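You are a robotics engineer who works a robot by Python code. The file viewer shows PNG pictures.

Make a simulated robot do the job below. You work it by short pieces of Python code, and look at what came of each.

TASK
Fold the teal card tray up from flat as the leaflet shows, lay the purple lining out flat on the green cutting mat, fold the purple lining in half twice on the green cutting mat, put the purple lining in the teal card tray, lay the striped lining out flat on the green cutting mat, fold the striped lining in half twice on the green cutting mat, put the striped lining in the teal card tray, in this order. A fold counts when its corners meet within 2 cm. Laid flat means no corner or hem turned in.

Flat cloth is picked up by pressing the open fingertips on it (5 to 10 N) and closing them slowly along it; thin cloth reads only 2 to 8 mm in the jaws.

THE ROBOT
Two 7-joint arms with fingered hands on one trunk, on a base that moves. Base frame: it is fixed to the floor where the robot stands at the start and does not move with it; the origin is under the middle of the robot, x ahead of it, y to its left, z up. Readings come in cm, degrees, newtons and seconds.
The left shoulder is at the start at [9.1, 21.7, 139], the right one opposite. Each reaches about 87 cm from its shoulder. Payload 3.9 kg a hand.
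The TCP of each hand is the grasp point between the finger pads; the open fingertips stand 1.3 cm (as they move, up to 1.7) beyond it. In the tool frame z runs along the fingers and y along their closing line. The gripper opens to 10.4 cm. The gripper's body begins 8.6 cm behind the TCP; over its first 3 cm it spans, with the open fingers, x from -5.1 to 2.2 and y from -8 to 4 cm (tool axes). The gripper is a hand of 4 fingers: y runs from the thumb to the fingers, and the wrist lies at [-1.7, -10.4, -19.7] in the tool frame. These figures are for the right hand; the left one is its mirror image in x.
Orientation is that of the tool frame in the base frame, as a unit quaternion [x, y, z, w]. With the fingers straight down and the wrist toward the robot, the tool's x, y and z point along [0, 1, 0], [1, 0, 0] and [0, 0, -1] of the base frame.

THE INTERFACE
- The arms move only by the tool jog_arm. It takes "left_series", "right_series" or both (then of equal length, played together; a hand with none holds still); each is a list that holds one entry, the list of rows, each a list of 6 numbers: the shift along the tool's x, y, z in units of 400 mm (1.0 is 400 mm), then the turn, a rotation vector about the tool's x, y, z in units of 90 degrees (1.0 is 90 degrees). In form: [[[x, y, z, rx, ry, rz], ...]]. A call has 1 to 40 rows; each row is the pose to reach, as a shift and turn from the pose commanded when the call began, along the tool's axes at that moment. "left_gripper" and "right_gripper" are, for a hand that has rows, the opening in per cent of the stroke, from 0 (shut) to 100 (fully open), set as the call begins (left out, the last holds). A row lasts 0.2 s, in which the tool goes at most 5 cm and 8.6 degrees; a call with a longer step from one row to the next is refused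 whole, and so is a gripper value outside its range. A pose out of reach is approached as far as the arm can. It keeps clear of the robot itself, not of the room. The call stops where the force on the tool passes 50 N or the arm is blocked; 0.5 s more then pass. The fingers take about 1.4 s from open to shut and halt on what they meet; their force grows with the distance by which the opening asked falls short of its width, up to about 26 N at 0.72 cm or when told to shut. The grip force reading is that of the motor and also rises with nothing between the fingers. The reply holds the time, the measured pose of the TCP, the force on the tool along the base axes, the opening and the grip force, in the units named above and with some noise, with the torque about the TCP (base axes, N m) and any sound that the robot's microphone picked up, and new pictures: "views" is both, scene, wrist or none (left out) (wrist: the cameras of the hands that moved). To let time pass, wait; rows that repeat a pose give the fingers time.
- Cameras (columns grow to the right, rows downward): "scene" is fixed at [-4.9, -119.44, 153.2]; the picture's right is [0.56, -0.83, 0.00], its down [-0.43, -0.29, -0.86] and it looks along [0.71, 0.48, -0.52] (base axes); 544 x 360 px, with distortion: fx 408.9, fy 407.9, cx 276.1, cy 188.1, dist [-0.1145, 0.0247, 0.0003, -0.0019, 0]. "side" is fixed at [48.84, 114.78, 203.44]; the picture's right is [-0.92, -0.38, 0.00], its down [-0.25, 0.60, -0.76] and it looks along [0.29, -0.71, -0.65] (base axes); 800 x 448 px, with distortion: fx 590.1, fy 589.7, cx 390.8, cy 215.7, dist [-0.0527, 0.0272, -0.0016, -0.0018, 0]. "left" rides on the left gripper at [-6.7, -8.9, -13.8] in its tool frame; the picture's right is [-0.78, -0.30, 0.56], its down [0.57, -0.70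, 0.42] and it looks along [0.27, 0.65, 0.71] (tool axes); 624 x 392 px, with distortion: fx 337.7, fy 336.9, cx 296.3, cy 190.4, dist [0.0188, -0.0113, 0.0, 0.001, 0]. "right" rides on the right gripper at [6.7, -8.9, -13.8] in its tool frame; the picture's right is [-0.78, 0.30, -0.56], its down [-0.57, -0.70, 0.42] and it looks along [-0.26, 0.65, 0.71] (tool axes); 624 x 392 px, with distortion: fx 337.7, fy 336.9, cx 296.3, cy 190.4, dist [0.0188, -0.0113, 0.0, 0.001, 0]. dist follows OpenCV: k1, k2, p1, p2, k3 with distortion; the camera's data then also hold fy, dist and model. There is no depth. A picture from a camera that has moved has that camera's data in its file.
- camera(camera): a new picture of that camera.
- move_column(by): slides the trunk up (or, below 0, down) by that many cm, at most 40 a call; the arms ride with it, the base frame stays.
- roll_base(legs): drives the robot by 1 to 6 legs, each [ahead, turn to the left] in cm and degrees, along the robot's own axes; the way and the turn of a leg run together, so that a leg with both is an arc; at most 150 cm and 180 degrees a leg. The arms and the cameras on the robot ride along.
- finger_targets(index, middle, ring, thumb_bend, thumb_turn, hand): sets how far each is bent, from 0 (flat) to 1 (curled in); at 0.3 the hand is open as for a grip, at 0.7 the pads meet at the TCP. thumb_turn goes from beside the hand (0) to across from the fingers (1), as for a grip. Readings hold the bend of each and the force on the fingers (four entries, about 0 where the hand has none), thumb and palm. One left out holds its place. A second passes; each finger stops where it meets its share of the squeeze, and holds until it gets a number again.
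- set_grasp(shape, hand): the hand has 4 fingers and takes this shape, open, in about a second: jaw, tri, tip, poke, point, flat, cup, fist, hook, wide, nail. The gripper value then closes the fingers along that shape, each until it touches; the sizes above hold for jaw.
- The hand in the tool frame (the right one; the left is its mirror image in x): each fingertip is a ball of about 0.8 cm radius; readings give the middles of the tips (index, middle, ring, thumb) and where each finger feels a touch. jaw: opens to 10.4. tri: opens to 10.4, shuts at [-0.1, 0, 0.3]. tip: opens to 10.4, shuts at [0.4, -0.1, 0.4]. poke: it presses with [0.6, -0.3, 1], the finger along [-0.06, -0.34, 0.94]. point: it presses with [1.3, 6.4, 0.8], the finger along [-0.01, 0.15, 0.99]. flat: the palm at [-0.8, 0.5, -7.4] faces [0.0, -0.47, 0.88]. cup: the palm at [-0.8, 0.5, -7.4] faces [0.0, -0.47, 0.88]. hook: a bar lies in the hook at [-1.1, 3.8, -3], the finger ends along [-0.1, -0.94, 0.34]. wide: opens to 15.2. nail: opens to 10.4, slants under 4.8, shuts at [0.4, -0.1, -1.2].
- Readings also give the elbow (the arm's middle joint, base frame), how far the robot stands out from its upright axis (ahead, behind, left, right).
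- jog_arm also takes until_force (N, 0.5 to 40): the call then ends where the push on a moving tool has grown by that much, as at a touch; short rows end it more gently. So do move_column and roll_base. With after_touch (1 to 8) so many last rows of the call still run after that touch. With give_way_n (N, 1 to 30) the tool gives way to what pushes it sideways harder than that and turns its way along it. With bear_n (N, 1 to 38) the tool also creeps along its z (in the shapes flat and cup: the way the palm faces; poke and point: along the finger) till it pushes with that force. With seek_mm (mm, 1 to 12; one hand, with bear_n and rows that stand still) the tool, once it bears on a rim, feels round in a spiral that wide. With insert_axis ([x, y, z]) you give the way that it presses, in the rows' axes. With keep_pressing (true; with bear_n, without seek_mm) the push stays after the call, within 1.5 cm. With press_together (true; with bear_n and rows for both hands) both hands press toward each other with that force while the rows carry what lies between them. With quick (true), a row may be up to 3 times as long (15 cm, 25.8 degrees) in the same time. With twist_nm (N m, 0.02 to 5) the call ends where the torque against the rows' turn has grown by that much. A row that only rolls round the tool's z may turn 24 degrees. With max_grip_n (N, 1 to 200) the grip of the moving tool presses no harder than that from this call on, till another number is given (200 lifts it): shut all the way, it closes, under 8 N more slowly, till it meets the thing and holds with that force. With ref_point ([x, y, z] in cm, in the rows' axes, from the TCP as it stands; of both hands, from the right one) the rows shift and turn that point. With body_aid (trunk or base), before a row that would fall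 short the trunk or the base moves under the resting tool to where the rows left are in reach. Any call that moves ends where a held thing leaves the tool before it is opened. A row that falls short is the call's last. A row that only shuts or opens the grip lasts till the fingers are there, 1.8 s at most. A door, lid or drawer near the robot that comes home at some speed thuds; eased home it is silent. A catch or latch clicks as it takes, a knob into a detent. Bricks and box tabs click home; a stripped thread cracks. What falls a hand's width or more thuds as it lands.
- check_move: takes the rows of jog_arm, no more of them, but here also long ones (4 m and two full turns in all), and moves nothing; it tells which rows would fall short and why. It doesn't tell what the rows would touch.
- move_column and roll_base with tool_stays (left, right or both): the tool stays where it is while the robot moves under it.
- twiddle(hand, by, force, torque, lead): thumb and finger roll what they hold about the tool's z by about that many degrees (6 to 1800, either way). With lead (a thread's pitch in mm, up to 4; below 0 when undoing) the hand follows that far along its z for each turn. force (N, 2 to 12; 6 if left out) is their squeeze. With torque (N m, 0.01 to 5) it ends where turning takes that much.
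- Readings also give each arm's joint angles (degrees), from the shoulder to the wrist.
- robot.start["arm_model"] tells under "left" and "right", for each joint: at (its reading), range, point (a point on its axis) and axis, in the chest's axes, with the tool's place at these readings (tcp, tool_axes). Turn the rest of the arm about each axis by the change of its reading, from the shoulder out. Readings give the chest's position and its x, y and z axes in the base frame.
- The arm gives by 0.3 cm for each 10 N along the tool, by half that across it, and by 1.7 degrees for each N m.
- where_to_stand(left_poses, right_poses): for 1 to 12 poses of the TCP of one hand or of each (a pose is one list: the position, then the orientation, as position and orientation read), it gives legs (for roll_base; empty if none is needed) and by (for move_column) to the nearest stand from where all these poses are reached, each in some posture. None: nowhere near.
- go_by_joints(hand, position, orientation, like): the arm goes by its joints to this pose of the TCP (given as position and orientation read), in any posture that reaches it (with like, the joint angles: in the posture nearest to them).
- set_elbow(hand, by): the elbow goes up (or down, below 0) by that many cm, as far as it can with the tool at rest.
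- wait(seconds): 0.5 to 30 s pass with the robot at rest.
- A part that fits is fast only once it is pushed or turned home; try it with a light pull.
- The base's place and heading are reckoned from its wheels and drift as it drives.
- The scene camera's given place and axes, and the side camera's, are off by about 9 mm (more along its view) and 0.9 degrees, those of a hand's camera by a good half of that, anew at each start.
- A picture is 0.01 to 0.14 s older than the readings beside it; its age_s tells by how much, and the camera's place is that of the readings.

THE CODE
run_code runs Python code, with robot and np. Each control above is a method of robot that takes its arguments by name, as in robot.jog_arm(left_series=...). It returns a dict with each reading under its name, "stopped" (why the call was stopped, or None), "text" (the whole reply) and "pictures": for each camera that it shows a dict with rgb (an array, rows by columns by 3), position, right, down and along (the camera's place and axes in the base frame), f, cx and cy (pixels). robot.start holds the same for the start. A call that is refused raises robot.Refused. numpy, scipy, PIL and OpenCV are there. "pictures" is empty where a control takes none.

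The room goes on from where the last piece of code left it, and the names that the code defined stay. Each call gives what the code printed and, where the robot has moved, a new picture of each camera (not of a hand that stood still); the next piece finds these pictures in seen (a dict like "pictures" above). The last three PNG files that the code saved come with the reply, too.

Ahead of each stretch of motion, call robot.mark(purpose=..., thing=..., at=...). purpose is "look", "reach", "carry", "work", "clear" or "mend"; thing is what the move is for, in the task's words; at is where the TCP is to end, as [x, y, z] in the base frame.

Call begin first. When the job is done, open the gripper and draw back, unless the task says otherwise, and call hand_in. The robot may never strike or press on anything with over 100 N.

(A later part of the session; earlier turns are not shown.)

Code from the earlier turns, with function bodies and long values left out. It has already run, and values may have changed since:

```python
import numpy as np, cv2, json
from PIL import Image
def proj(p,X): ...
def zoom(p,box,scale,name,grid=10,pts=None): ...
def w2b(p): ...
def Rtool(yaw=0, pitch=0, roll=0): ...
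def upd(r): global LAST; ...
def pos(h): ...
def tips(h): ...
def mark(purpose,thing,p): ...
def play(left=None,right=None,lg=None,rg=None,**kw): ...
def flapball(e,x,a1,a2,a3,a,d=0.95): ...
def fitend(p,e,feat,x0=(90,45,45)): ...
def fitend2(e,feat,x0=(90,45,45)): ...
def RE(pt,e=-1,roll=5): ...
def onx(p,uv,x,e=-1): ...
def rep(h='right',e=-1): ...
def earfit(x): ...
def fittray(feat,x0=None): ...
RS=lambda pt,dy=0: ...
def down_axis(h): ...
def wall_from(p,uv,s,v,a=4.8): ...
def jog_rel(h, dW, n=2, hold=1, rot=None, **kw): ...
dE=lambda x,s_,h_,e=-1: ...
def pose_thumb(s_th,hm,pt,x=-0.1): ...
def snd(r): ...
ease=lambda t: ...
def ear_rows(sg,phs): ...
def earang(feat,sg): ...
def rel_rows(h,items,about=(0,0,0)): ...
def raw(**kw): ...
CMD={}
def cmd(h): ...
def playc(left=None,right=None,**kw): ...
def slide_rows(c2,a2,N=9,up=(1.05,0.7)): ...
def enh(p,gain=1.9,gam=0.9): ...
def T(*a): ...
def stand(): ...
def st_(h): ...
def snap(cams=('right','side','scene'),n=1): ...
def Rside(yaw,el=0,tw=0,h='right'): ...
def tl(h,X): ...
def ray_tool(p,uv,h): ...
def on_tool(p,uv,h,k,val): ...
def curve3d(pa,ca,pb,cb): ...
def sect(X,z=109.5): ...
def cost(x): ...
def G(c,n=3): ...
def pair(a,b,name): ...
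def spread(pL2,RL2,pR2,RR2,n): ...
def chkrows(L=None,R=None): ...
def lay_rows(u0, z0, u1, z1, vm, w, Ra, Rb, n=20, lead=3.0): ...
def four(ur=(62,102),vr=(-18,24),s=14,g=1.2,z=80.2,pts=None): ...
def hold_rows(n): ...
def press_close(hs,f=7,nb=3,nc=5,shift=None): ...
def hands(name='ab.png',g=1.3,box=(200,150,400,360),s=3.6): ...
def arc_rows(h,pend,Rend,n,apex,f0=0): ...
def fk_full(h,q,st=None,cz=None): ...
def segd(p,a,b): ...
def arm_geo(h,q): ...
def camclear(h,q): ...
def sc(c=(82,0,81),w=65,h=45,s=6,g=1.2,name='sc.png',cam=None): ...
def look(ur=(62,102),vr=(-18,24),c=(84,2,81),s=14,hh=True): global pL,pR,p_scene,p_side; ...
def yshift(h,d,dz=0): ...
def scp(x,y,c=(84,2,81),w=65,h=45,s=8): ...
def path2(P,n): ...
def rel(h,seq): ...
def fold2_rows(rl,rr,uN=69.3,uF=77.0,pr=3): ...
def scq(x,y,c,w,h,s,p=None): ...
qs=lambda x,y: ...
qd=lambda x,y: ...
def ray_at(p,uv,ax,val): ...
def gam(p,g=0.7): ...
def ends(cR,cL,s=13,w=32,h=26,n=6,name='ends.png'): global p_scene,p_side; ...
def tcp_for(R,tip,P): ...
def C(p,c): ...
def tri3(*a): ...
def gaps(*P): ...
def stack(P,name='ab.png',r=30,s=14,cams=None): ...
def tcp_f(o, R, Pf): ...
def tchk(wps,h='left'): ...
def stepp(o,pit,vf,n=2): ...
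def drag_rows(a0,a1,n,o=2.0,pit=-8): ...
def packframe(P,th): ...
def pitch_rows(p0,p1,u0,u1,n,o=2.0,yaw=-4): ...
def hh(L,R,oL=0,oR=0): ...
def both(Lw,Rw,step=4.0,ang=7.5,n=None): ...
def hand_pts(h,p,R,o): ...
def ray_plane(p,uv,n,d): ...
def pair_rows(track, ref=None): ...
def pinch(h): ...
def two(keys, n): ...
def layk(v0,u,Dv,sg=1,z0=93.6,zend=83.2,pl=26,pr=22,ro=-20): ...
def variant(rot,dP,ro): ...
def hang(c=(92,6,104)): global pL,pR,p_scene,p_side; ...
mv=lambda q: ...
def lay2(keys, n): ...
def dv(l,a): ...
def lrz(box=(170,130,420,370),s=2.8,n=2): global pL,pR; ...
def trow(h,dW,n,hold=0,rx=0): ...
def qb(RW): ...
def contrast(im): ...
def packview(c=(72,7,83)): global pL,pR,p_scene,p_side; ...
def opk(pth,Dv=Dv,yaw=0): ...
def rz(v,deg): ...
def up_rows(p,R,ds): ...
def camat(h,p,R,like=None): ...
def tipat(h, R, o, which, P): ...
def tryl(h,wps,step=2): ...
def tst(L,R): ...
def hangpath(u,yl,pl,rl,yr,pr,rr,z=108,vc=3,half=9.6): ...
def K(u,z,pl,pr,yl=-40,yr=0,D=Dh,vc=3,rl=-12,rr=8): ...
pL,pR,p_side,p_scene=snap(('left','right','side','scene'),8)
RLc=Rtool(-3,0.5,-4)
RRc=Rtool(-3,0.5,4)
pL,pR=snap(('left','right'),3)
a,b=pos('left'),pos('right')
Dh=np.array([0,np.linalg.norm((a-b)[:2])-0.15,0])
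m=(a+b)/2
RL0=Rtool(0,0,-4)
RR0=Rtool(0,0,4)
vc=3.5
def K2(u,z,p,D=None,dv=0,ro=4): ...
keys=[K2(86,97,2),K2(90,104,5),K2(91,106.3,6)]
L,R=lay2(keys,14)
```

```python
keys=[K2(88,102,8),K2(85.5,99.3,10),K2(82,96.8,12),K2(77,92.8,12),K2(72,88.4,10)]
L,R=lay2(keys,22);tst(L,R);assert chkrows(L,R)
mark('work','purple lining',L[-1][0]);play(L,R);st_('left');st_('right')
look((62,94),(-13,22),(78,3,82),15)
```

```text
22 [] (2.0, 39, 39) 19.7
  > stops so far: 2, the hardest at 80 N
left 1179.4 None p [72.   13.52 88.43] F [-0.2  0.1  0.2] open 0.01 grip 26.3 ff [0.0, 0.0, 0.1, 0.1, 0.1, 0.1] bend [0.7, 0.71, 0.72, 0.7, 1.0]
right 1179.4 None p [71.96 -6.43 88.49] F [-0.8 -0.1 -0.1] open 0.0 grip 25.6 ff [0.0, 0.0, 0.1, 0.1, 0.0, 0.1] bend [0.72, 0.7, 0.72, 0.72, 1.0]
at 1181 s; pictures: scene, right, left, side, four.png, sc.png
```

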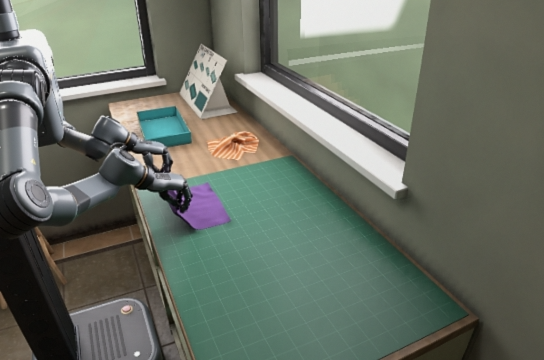

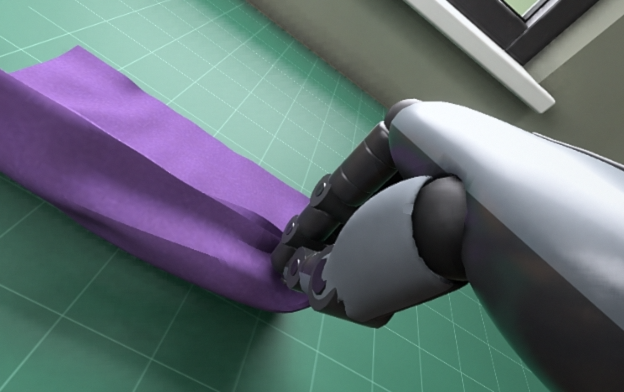

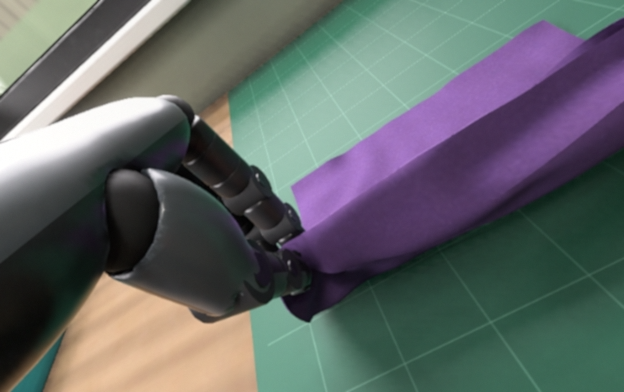

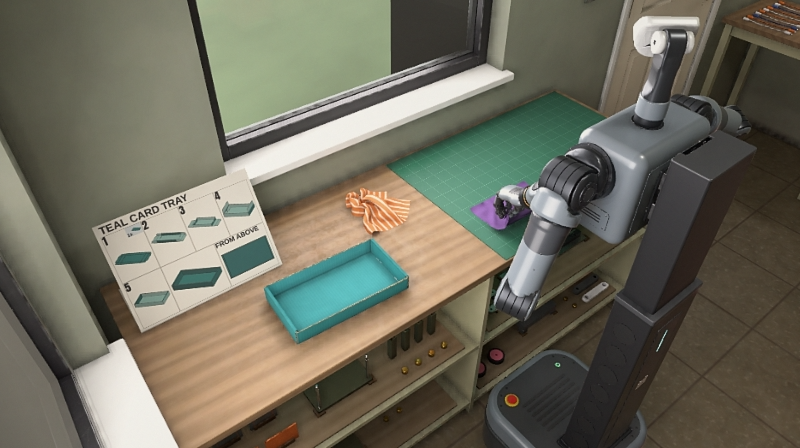

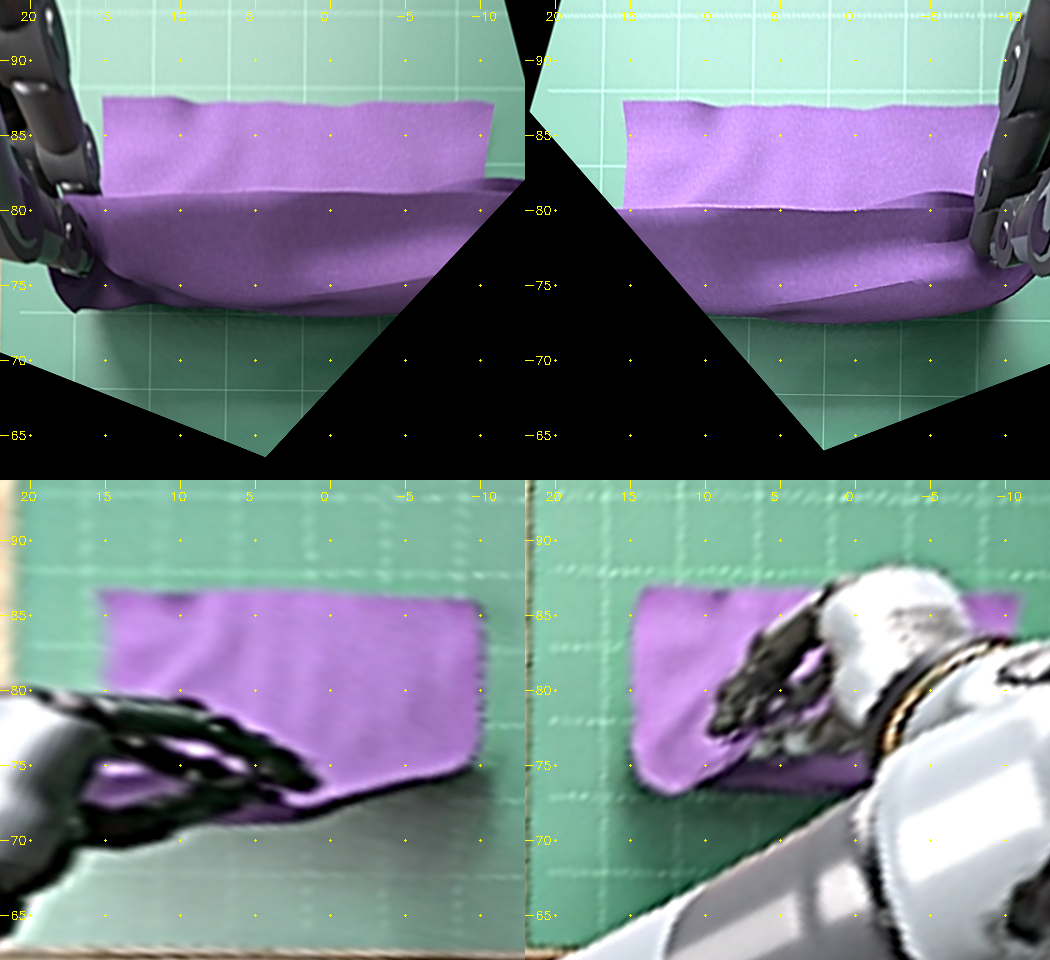

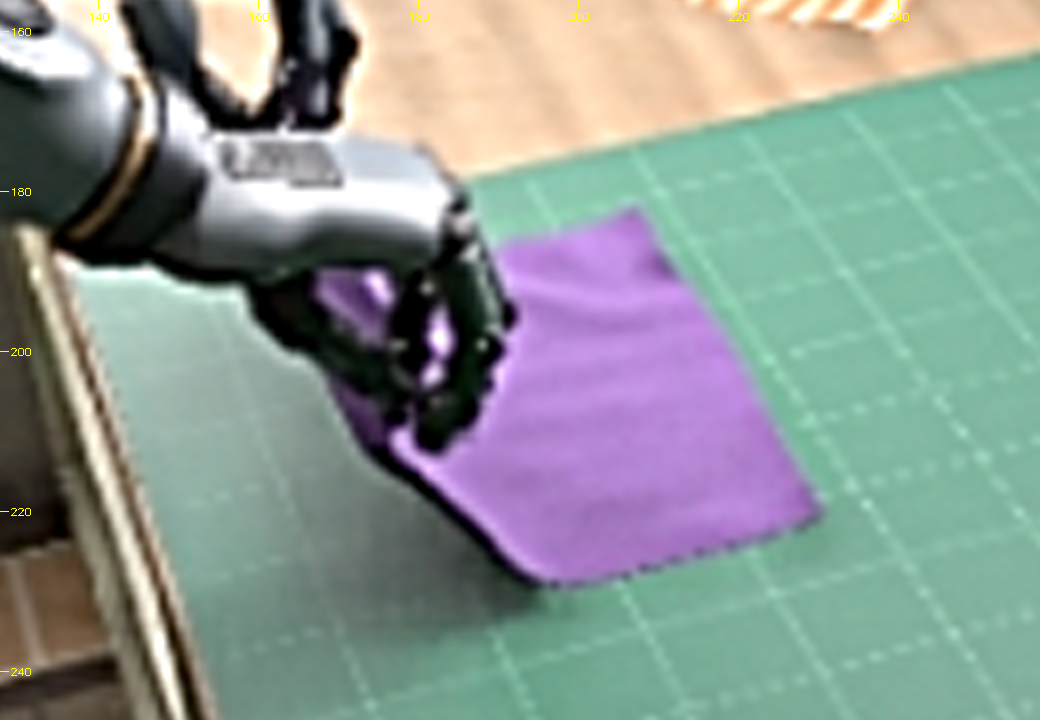

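```python
p_scene=G('scene',10)
zoom(gam(enh(p_scene,1.3),.6),(160,190,236,236),18,'s.png',5,pts=proj(p_scene,w2b(tips('right'))))
pL,pR=snap(('left','right'),4)
zoom(gam(enh(pL,1.2),.6),(240,160,460,340),5,'l.png',20)
zoom(gam(enh(pR,1.2),.6),(140,160,360,340),5,'r.png',20)
```

```text
at 1181 s; pictures: s.png, l.png, r.png
```

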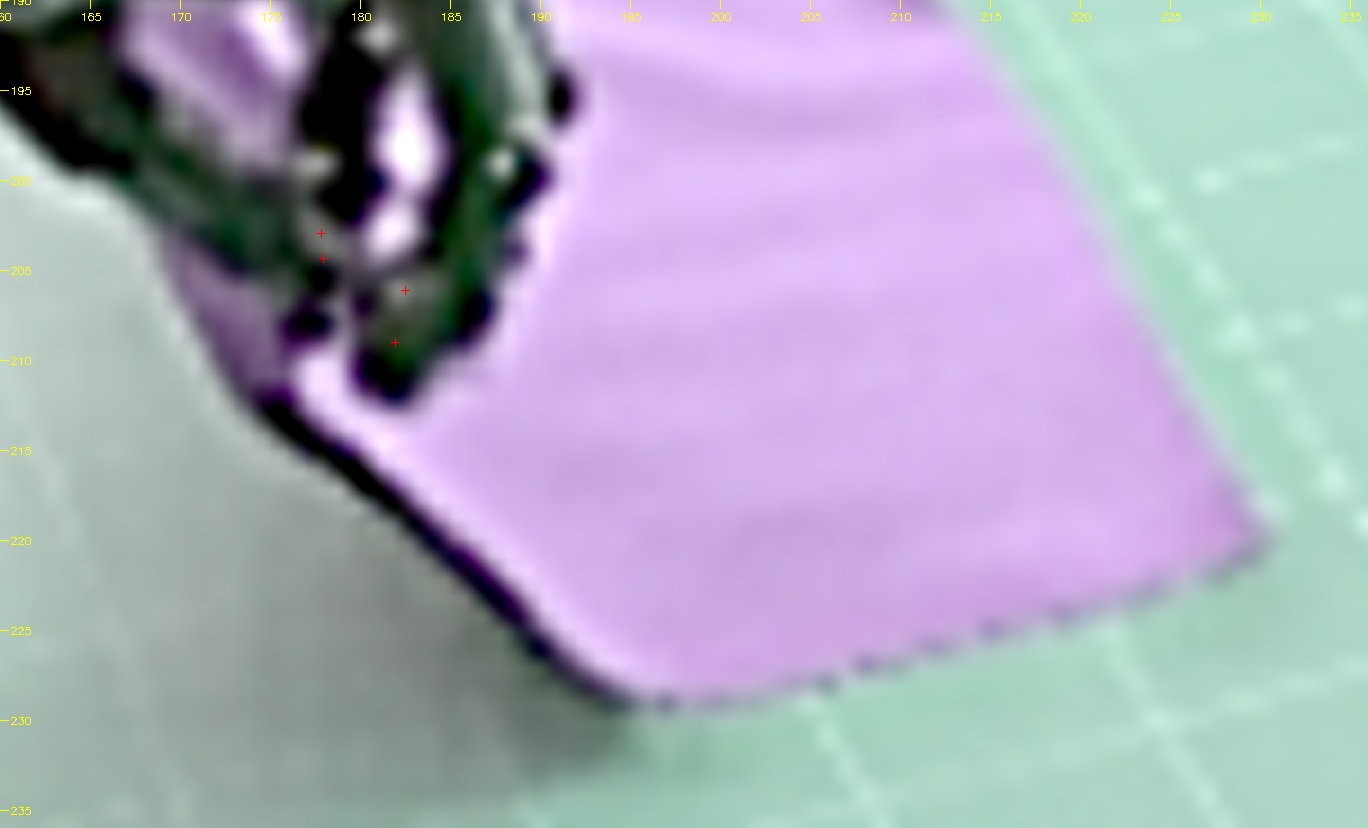

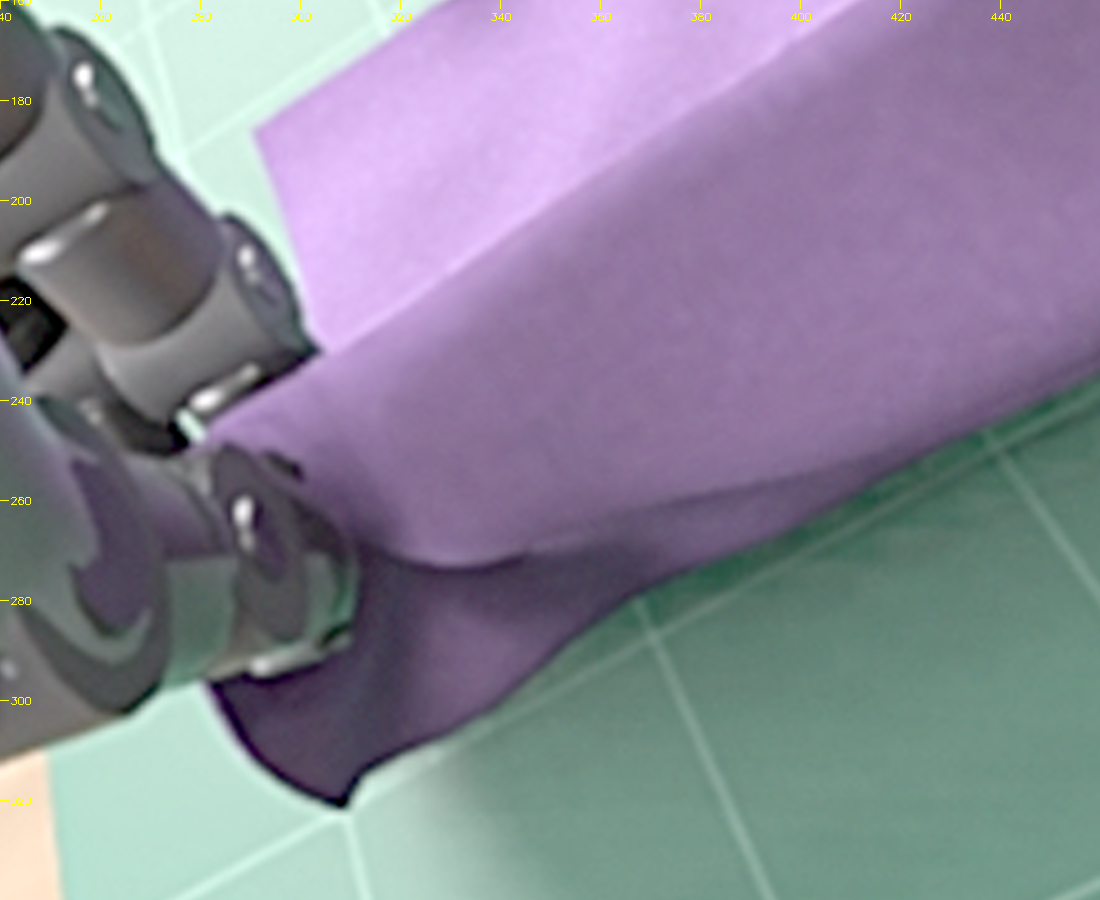

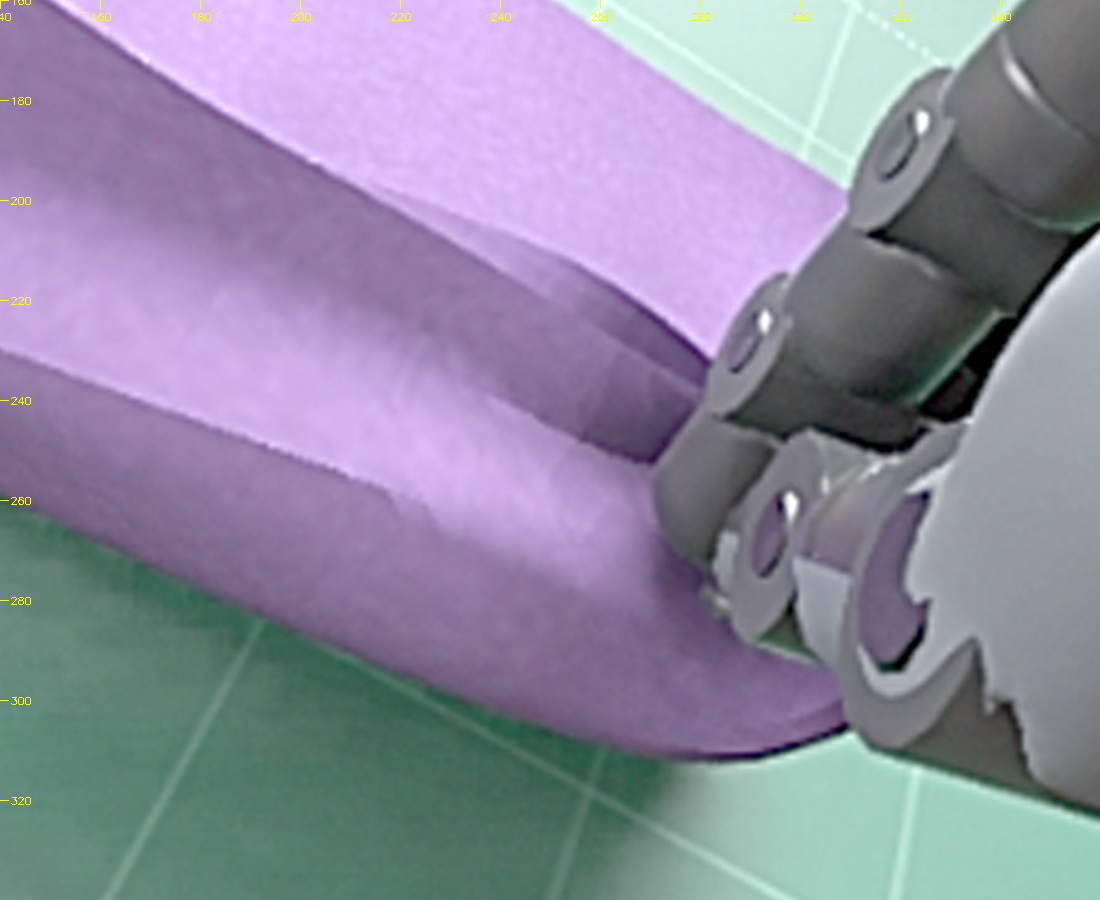

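```python
Df=np.array([0.7,19.7,0])
def K3(u,v,z,p,D,yaw=0): return ((u,v,z),D,Rtool(yaw,p,-4),Rtool(yaw,p,4))
keys=[K3(73.6,2.7,87.2,4,(Df+Dh)/2),K3(76.5,2.35,85.7,-3,Df,-1),K3(79.0,2.35,83.7,-4,Df,-1),K3(80.2,2.35,82.7,-1,Df,-1)]
L,R=lay2(keys,12);tst(L,R);assert chkrows(L,R)
mark('work','purple lining',L[-1][0]);play(L,R)
for h in ('left','right'): st_(h);print(np.round(tips(h),1))
look((66,94),(-14,20),(80,3,82),15)
```

```text
12 [] (2.1, 39, 39) 19.9
  > stops so far: 2, the hardest at 80 N
left 1184.2 None p [80.61 12.22 82.55] F [ 0.7 -0.3  0.3] open 0.01 grip 26.7 ff [0.1, 0.0, 0.1, 0.0, 0.0, 0.0] bend [0.7, 0.71, 0.72, 0.7, 1.0]
[[81.1 11.5 82.1]
 [81.2 13.3 82. ]
 [80.6 15.1 82.3]
 [79.6 12.3 82.3]]
right 1184.2 None p [79.93 -7.25 82.63] F [-1.  -0.  -0.4] open 0.0 grip 26.0 ff [0.0, 0.1, 0.1, 0.1, 0.1, 0.0] bend [0.72, 0.7, 0.72, 0.72, 1.0]
[[ 79.7  -6.5  82.4]
 [ 80.5  -8.3  82. ]
 [ 79.9 -10.2  82.4]
 [ 79.5  -7.3  82.6]]
at 1184 s; pictures: scene, right, left, side, four.png, sc.png
```

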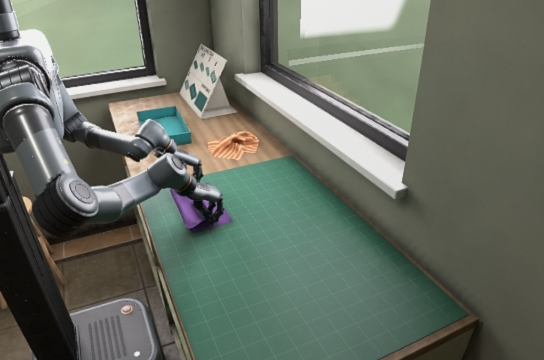

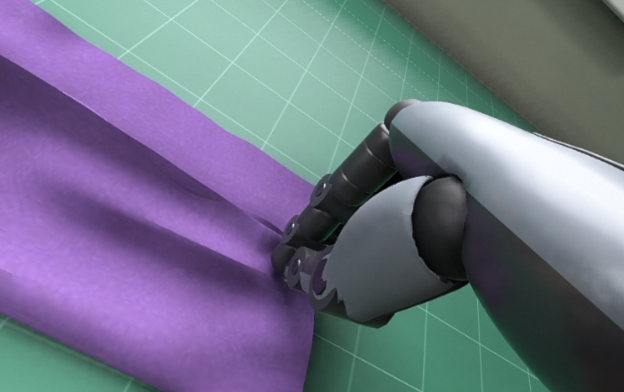

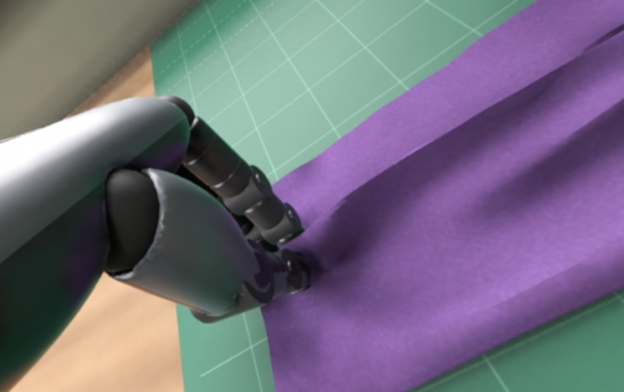

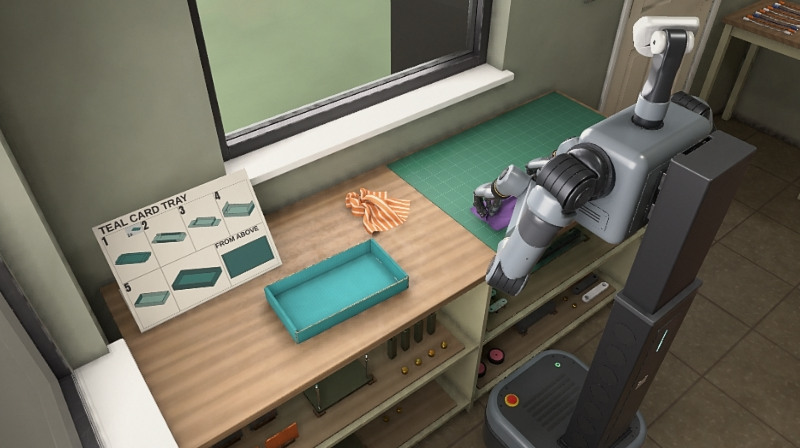

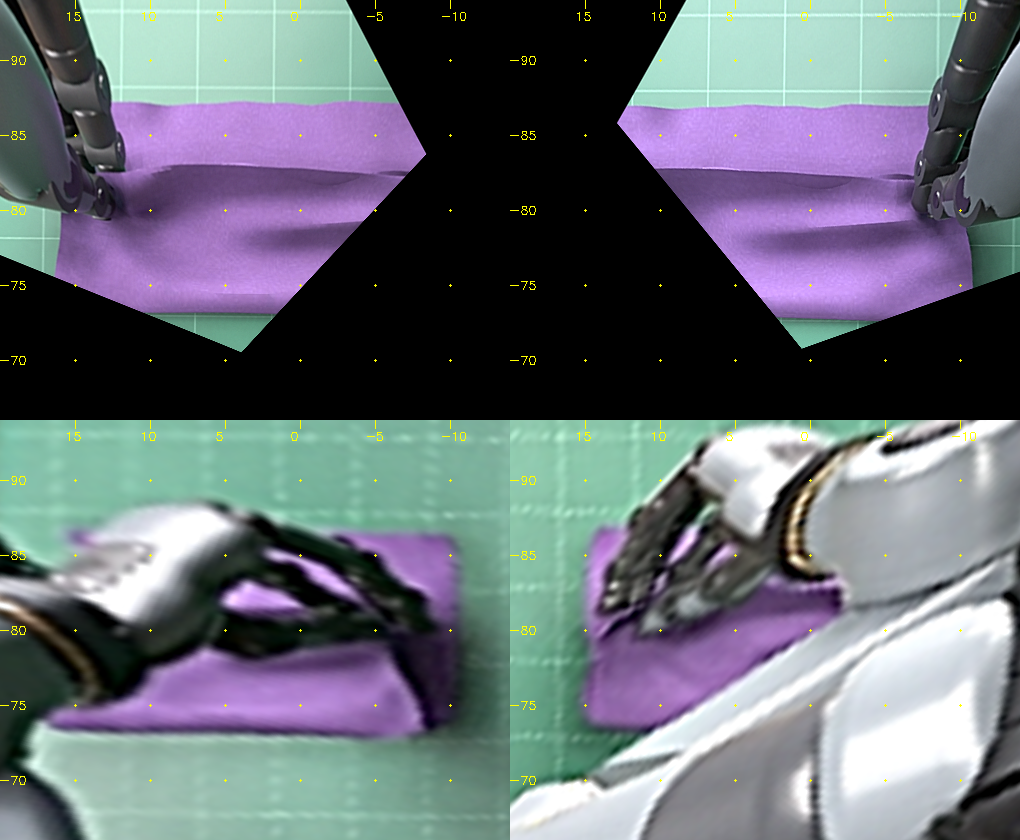

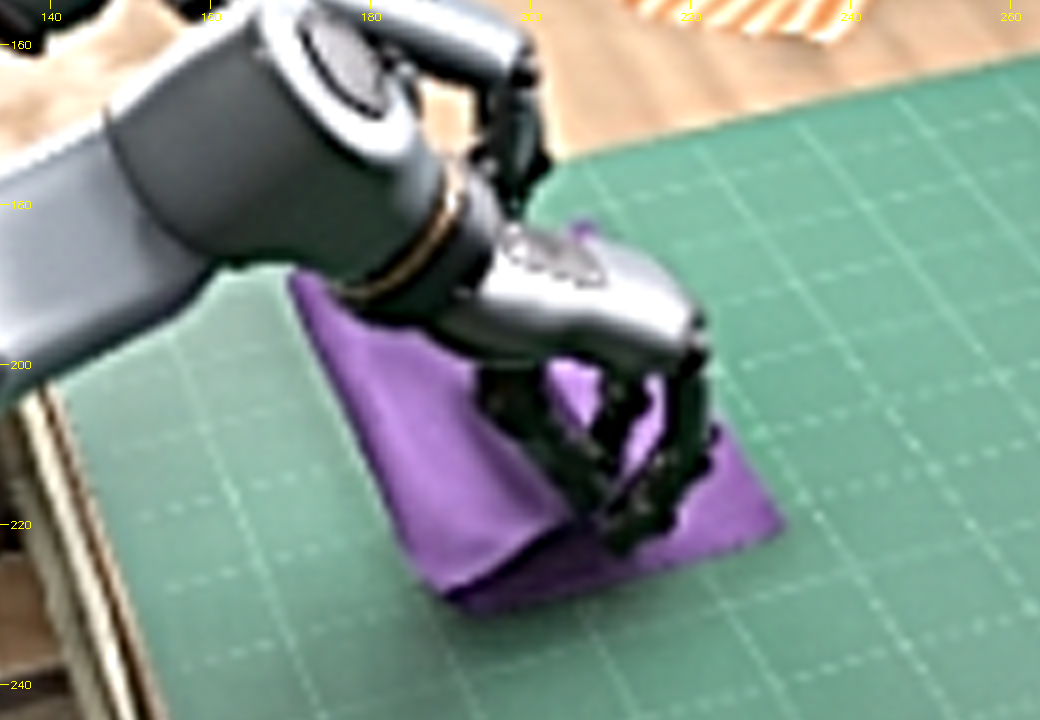

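```python
for h in ('left','right'): st_(h); print(np.round(tips(h),1))
```

```text
left 1184.2 None p [80.61 12.22 82.55] F [ 0.7 -0.3  0.3] open 0.01 grip 26.7 ff [0.1, 0.0, 0.1, 0.0, 0.0, 0.0] bend [0.7, 0.71, 0.72, 0.7, 1.0]
[[81.1 11.5 82.1]
 [81.2 13.3 82. ]
 [80.6 15.1 82.3]
 [79.6 12.3 82.3]]
right 1184.2 None p [79.93 -7.25 82.63] F [-1.  -0.  -0.4] open 0.0 grip 26.0 ff [0.0, 0.1, 0.1, 0.1, 0.1, 0.0] bend [0.72, 0.7, 0.72, 0.72, 1.0]
[[ 79.7  -6.5  82.4]
 [ 80.5  -8.3  82. ]
 [ 79.9 -10.2  82.4]
 [ 79.5  -7.3  82.6]]
at 1184 s; pictures: none, as the robot has not moved
```

```python
for f in ['four','look']: pass
look(ur=(66,96),vr=(-16,20),c=(80,2,81),s=18)
Image.fromarray(np.hstack([gam(enh(pL,1.2),.8)['rgb'],gam(enh(pR,1.2),.8)['rgb']])).resize((1872,588)).save('lr.png')
```

```text
at 1184 s; pictures: four.png, sc.png, lr.png
```

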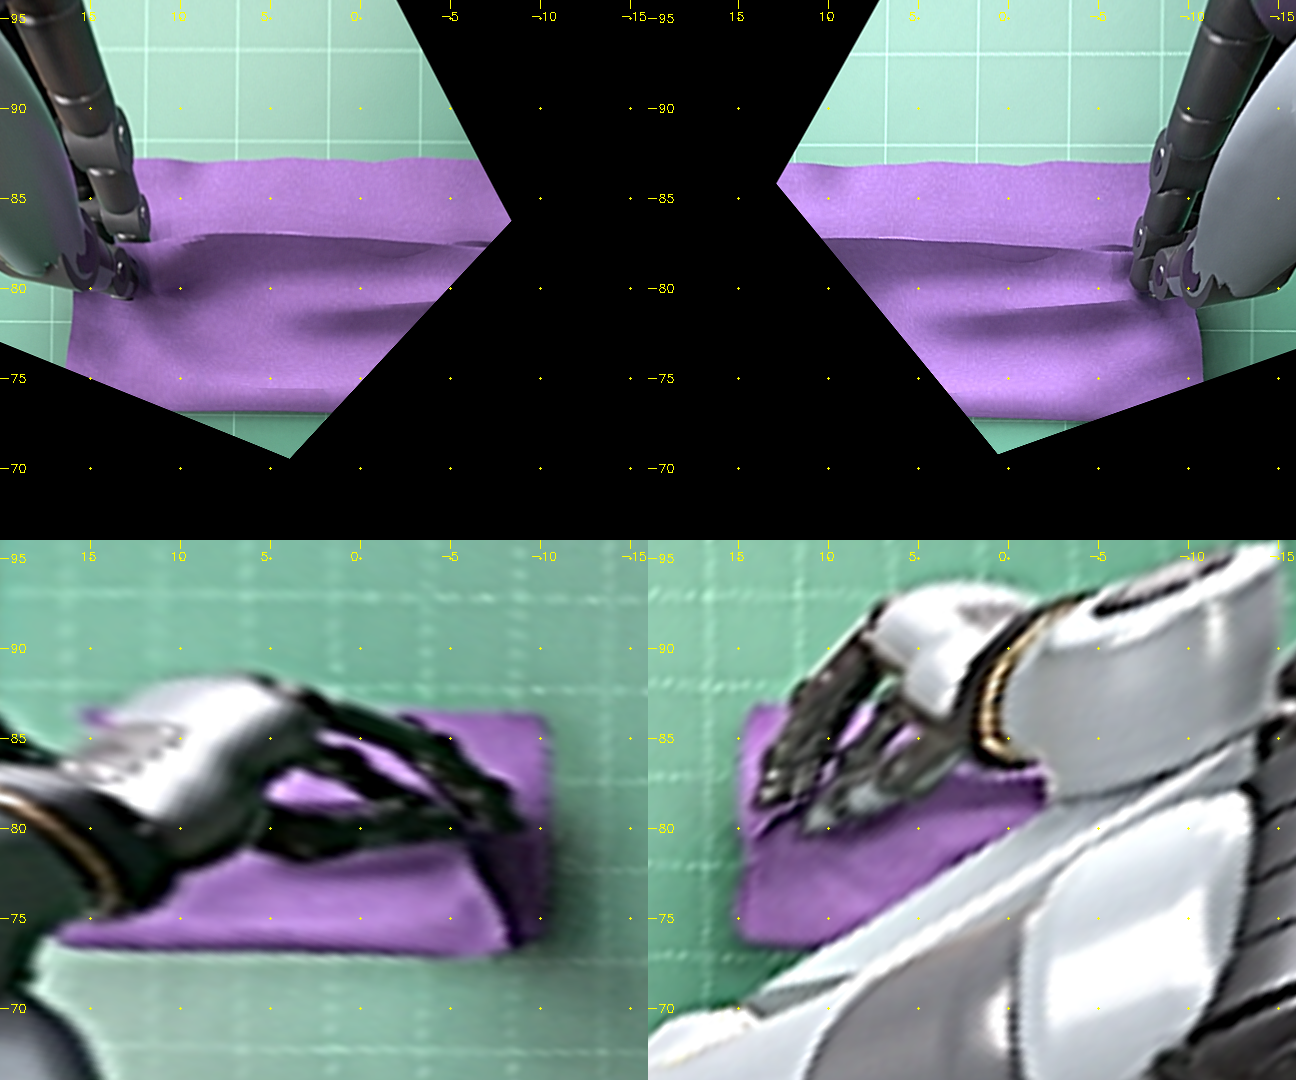

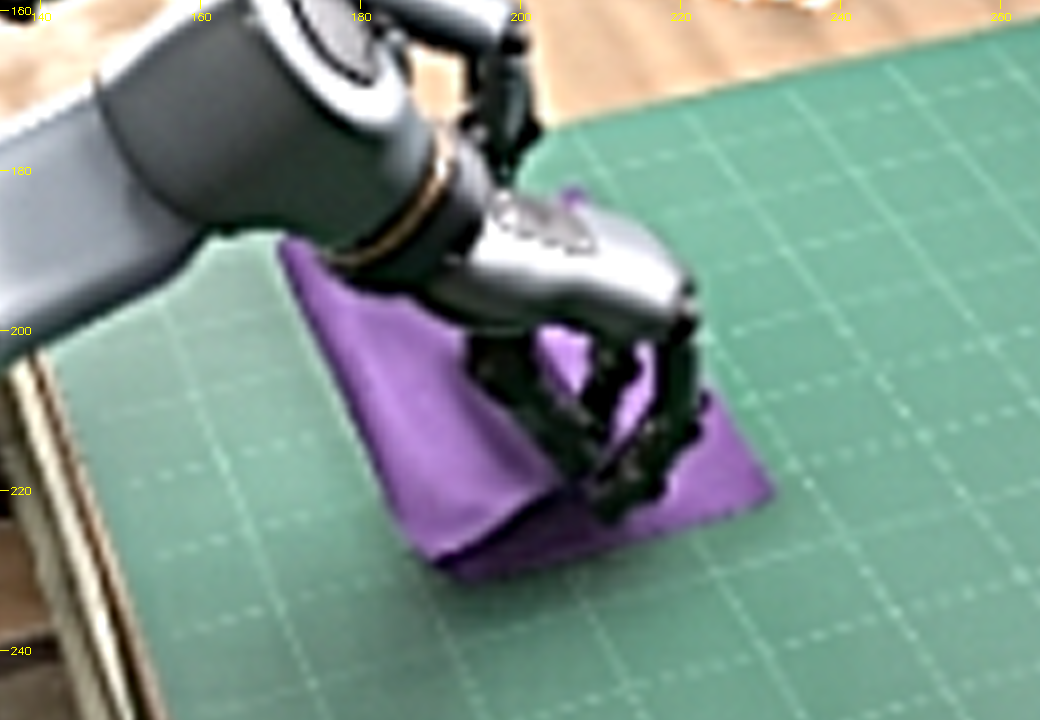

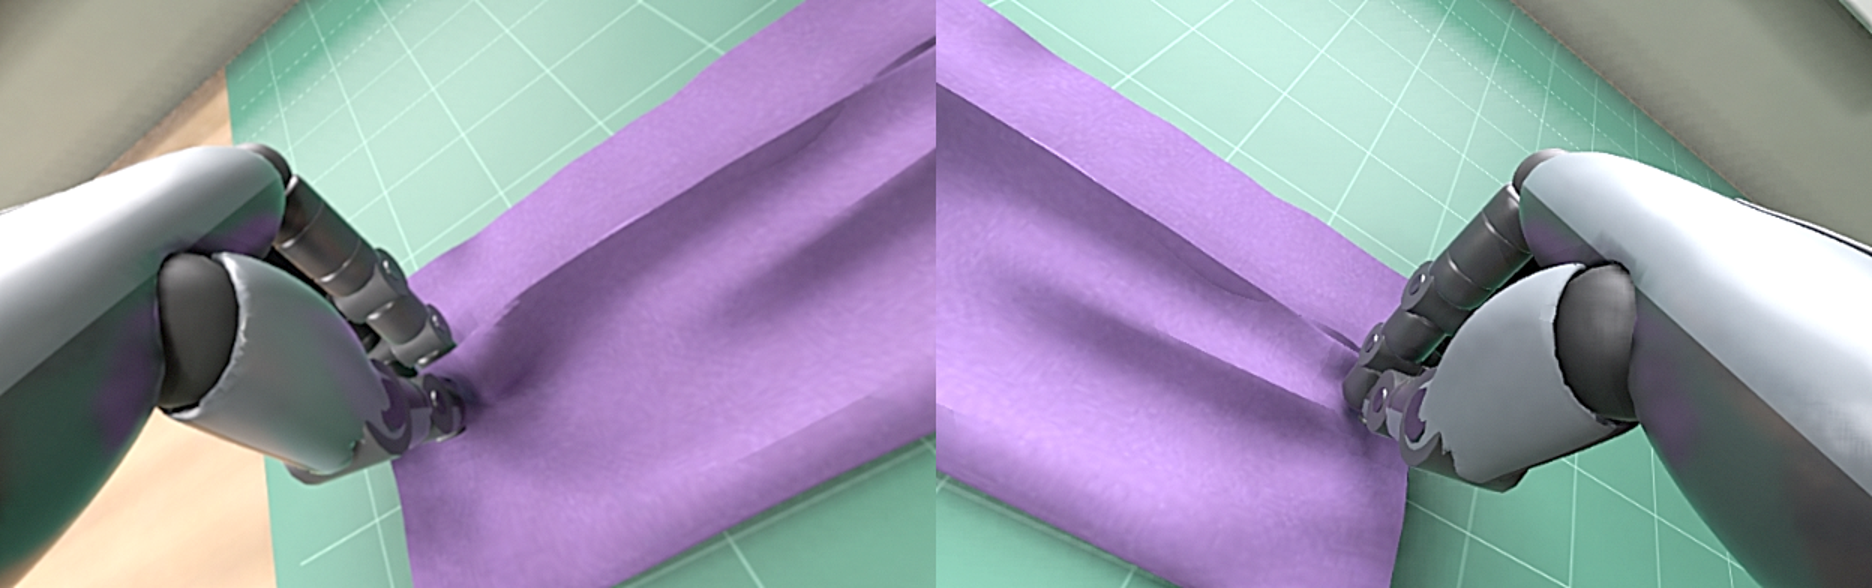

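```python
pL,pR=snap(('left','right'),5)
zoom(gam(enh(pL,1.2),.8),(260,0,624,300),3.5,'a.png',20)
zoom(gam(enh(pR,1.2),.8),(0,0,364,320),3.5,'b.png',20)
```

```text
at 1184 s; pictures: a.png, b.png
```

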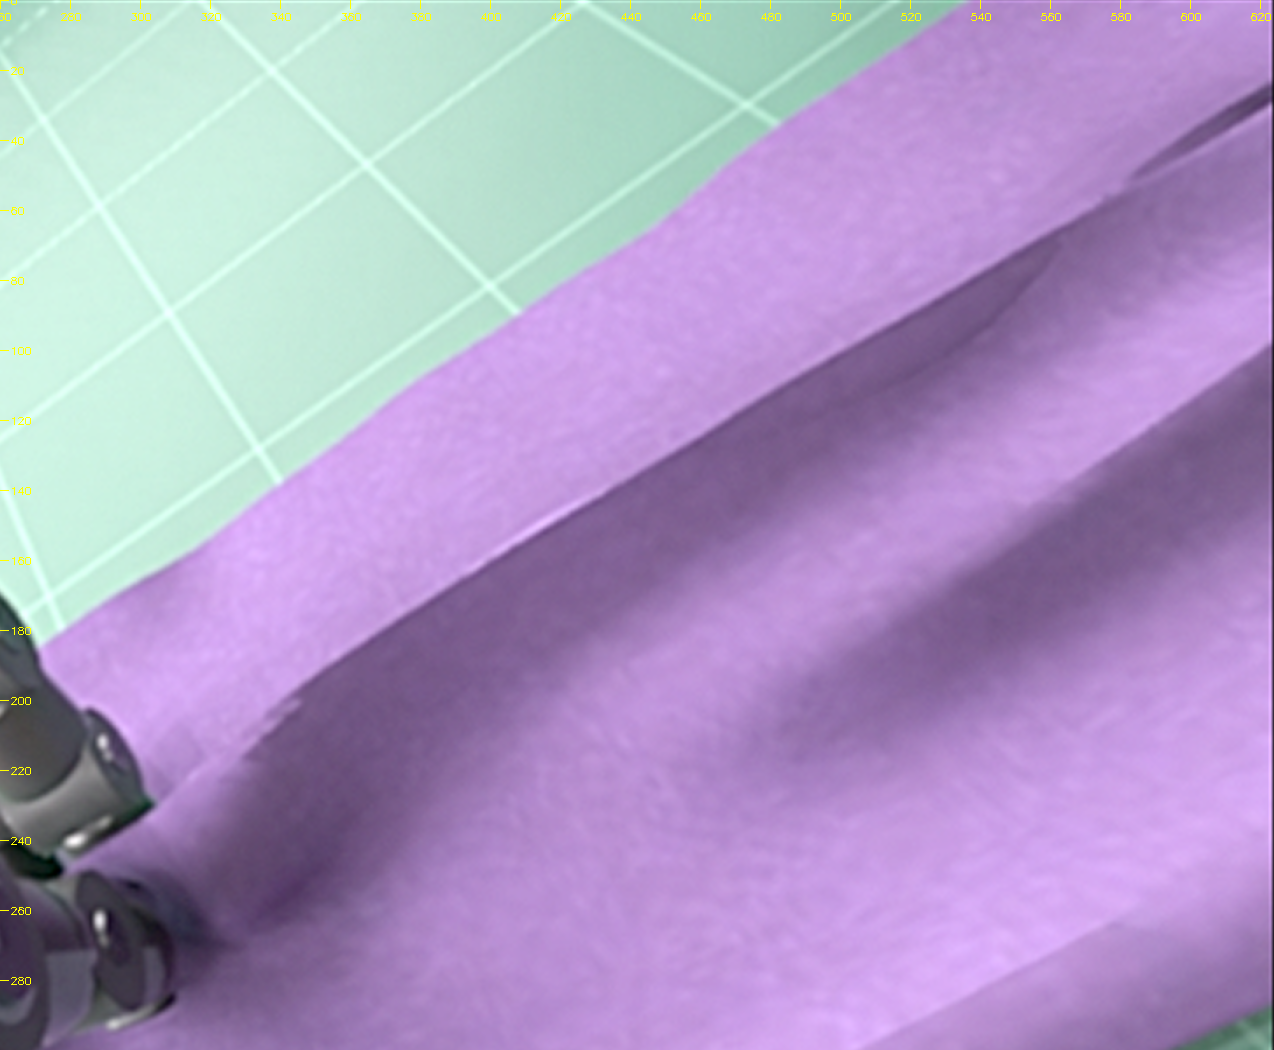

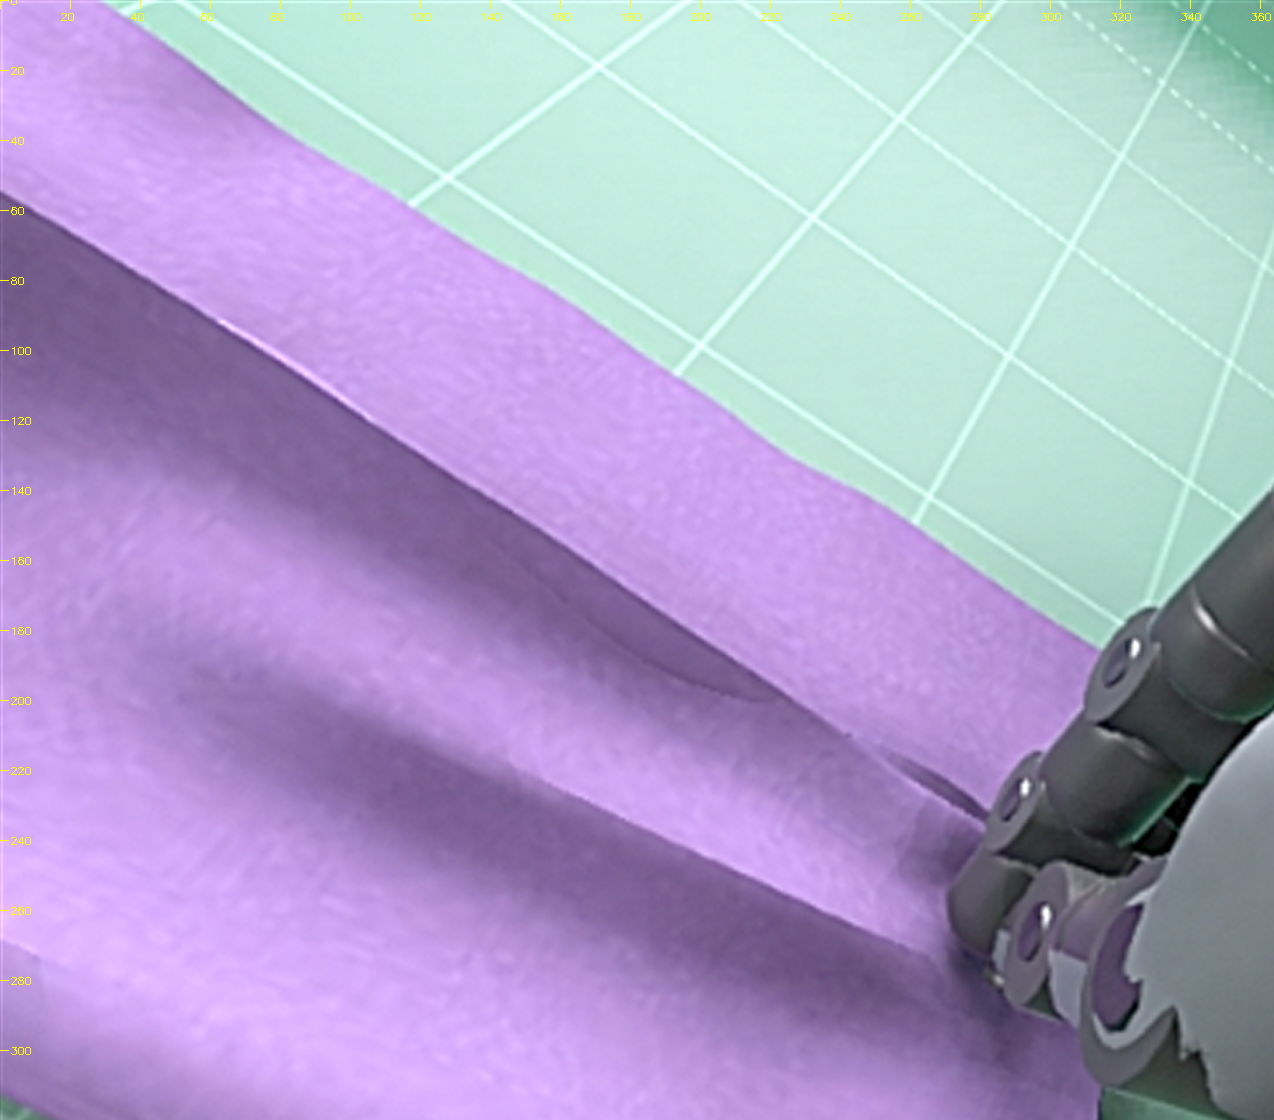

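```python
print(T((pL,(421,148)),(pR,(79,101))))
print(T((pL,(563,66)),(pR,(222,199))))
print(T((pL,(583,51)),(pR,(250,214))))
print(T((pL,(612,29)),(pR,(270,223))))
```

```text
(array([80. ,  4.4, 84.5]), array([[ 0.5,  0.7],
       [ 0.5, -0.7]]))
(array([80.8, -2.6, 82.5]), array([[ 1.7,  1.9],
       [ 1.1, -1.8]]))
(array([81.7, -4.4, 81.2]), array([[ 1.7,  1.9],
       [ 1. , -1.8]]))
(array([81.6, -5.6, 81.6]), array([[ 1.6,  1.8],
       [ 0.9, -1.6]]))
at 1184 s; pictures: none, as the robot has not moved
```

```python
mark('work','purple lining',(83.2,2.3,81.8))
L,R=both([((81.0,12.2,81.95),Rtool(0,2,-4))],[((80.25,-7.5,81.95),Rtool(0,2,4))],step=0.5,n=3)
print(min(hh(L,R)))
assert chkrows(L,R)
play(L,R)
raw(left_series=hold_rows(2),right_series=hold_rows(2),bear_n=5)
for h in ('left','right'): st_(h); print(np.round(tips(h),1).tolist())
raw(left_series=trow('left',(1.3,0,0),3,1),right_series=trow('right',(1.3,0,0),3,1),left_gripper=25.,right_gripper=25.,bear_n=5)
for h in ('left','right'): st_(h); print(np.round(tips(h),1).tolist())
look(ur=(66,96),vr=(-16,20),c=(80,2,81),s=18)
Image.fromarray(np.hstack([gam(enh(pL,1.2),.8)['rgb'],gam(enh(pR,1.2),.8)['rgb']])).resize((1872,588)).save('lr.png')
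```

```text
(1.9, 39, 39)
  > stops so far: 2, the hardest at 80 N
  > stops so far: 2, the hardest at 80 N
left 1186.2 None p [80.87 12.24 81.81] F [-0.1 -0.3  2.9] open 0.01 grip 25.8 ff [0.0, 0.0, 0.1, 0.1, 0.0, 0.0] bend [0.7, 0.71, 0.72, 0.7, 1.0]
[[81.4, 11.5, 81.4], [81.5, 13.3, 81.3], [80.9, 15.1, 81.6], [79.9, 12.3, 81.5]]
right 1186.2 None p [80.26 -7.58 81.88] F [-0.2  0.5  1.3] open 0.0 grip 26.0 ff [0.0, 0.0, 0.0, 0.0, 0.0, 0.1] bend [0.72, 0.7, 0.72, 0.72, 1.0]
[[80.1, -6.8, 81.7], [80.9, -8.6, 81.3], [80.3, -10.5, 81.7], [79.9, -7.6, 81.8]]
  > stops so far: 2, the hardest at 80 N
left 1187.6 None p [82.14 12.14 81.73] F [0.2 0.3 2.9] open 2.61 grip 0.0 ff [0.0, 0.1, 0.0, 0.0, 0.1, 0.0] bend [0.6, 0.6, 0.6, 0.59, 1.0]
[[84.2, 11.2, 81.5], [84.3, 13.2, 81.3], [84.2, 15.2, 81.5], [79.8, 12.1, 81.3]]
right 1187.6 None p [81.55 -7.56 81.68] F [0.1 0.4 0.1] open 2.94 grip 16.9 ff [0.0, 0.0, 0.1, 0.0, 0.0, 0.0] bend [0.56, 0.59, 0.61, 0.61, 1.0]
[[84.2, -6.6, 81.5], [83.8, -8.6, 81.3], [83.6, -10.7, 81.5], [79.6, -7.5, 81.4]]
at 1188 s; pictures: scene, right, left, side, four.png, sc.png, lr.png
```

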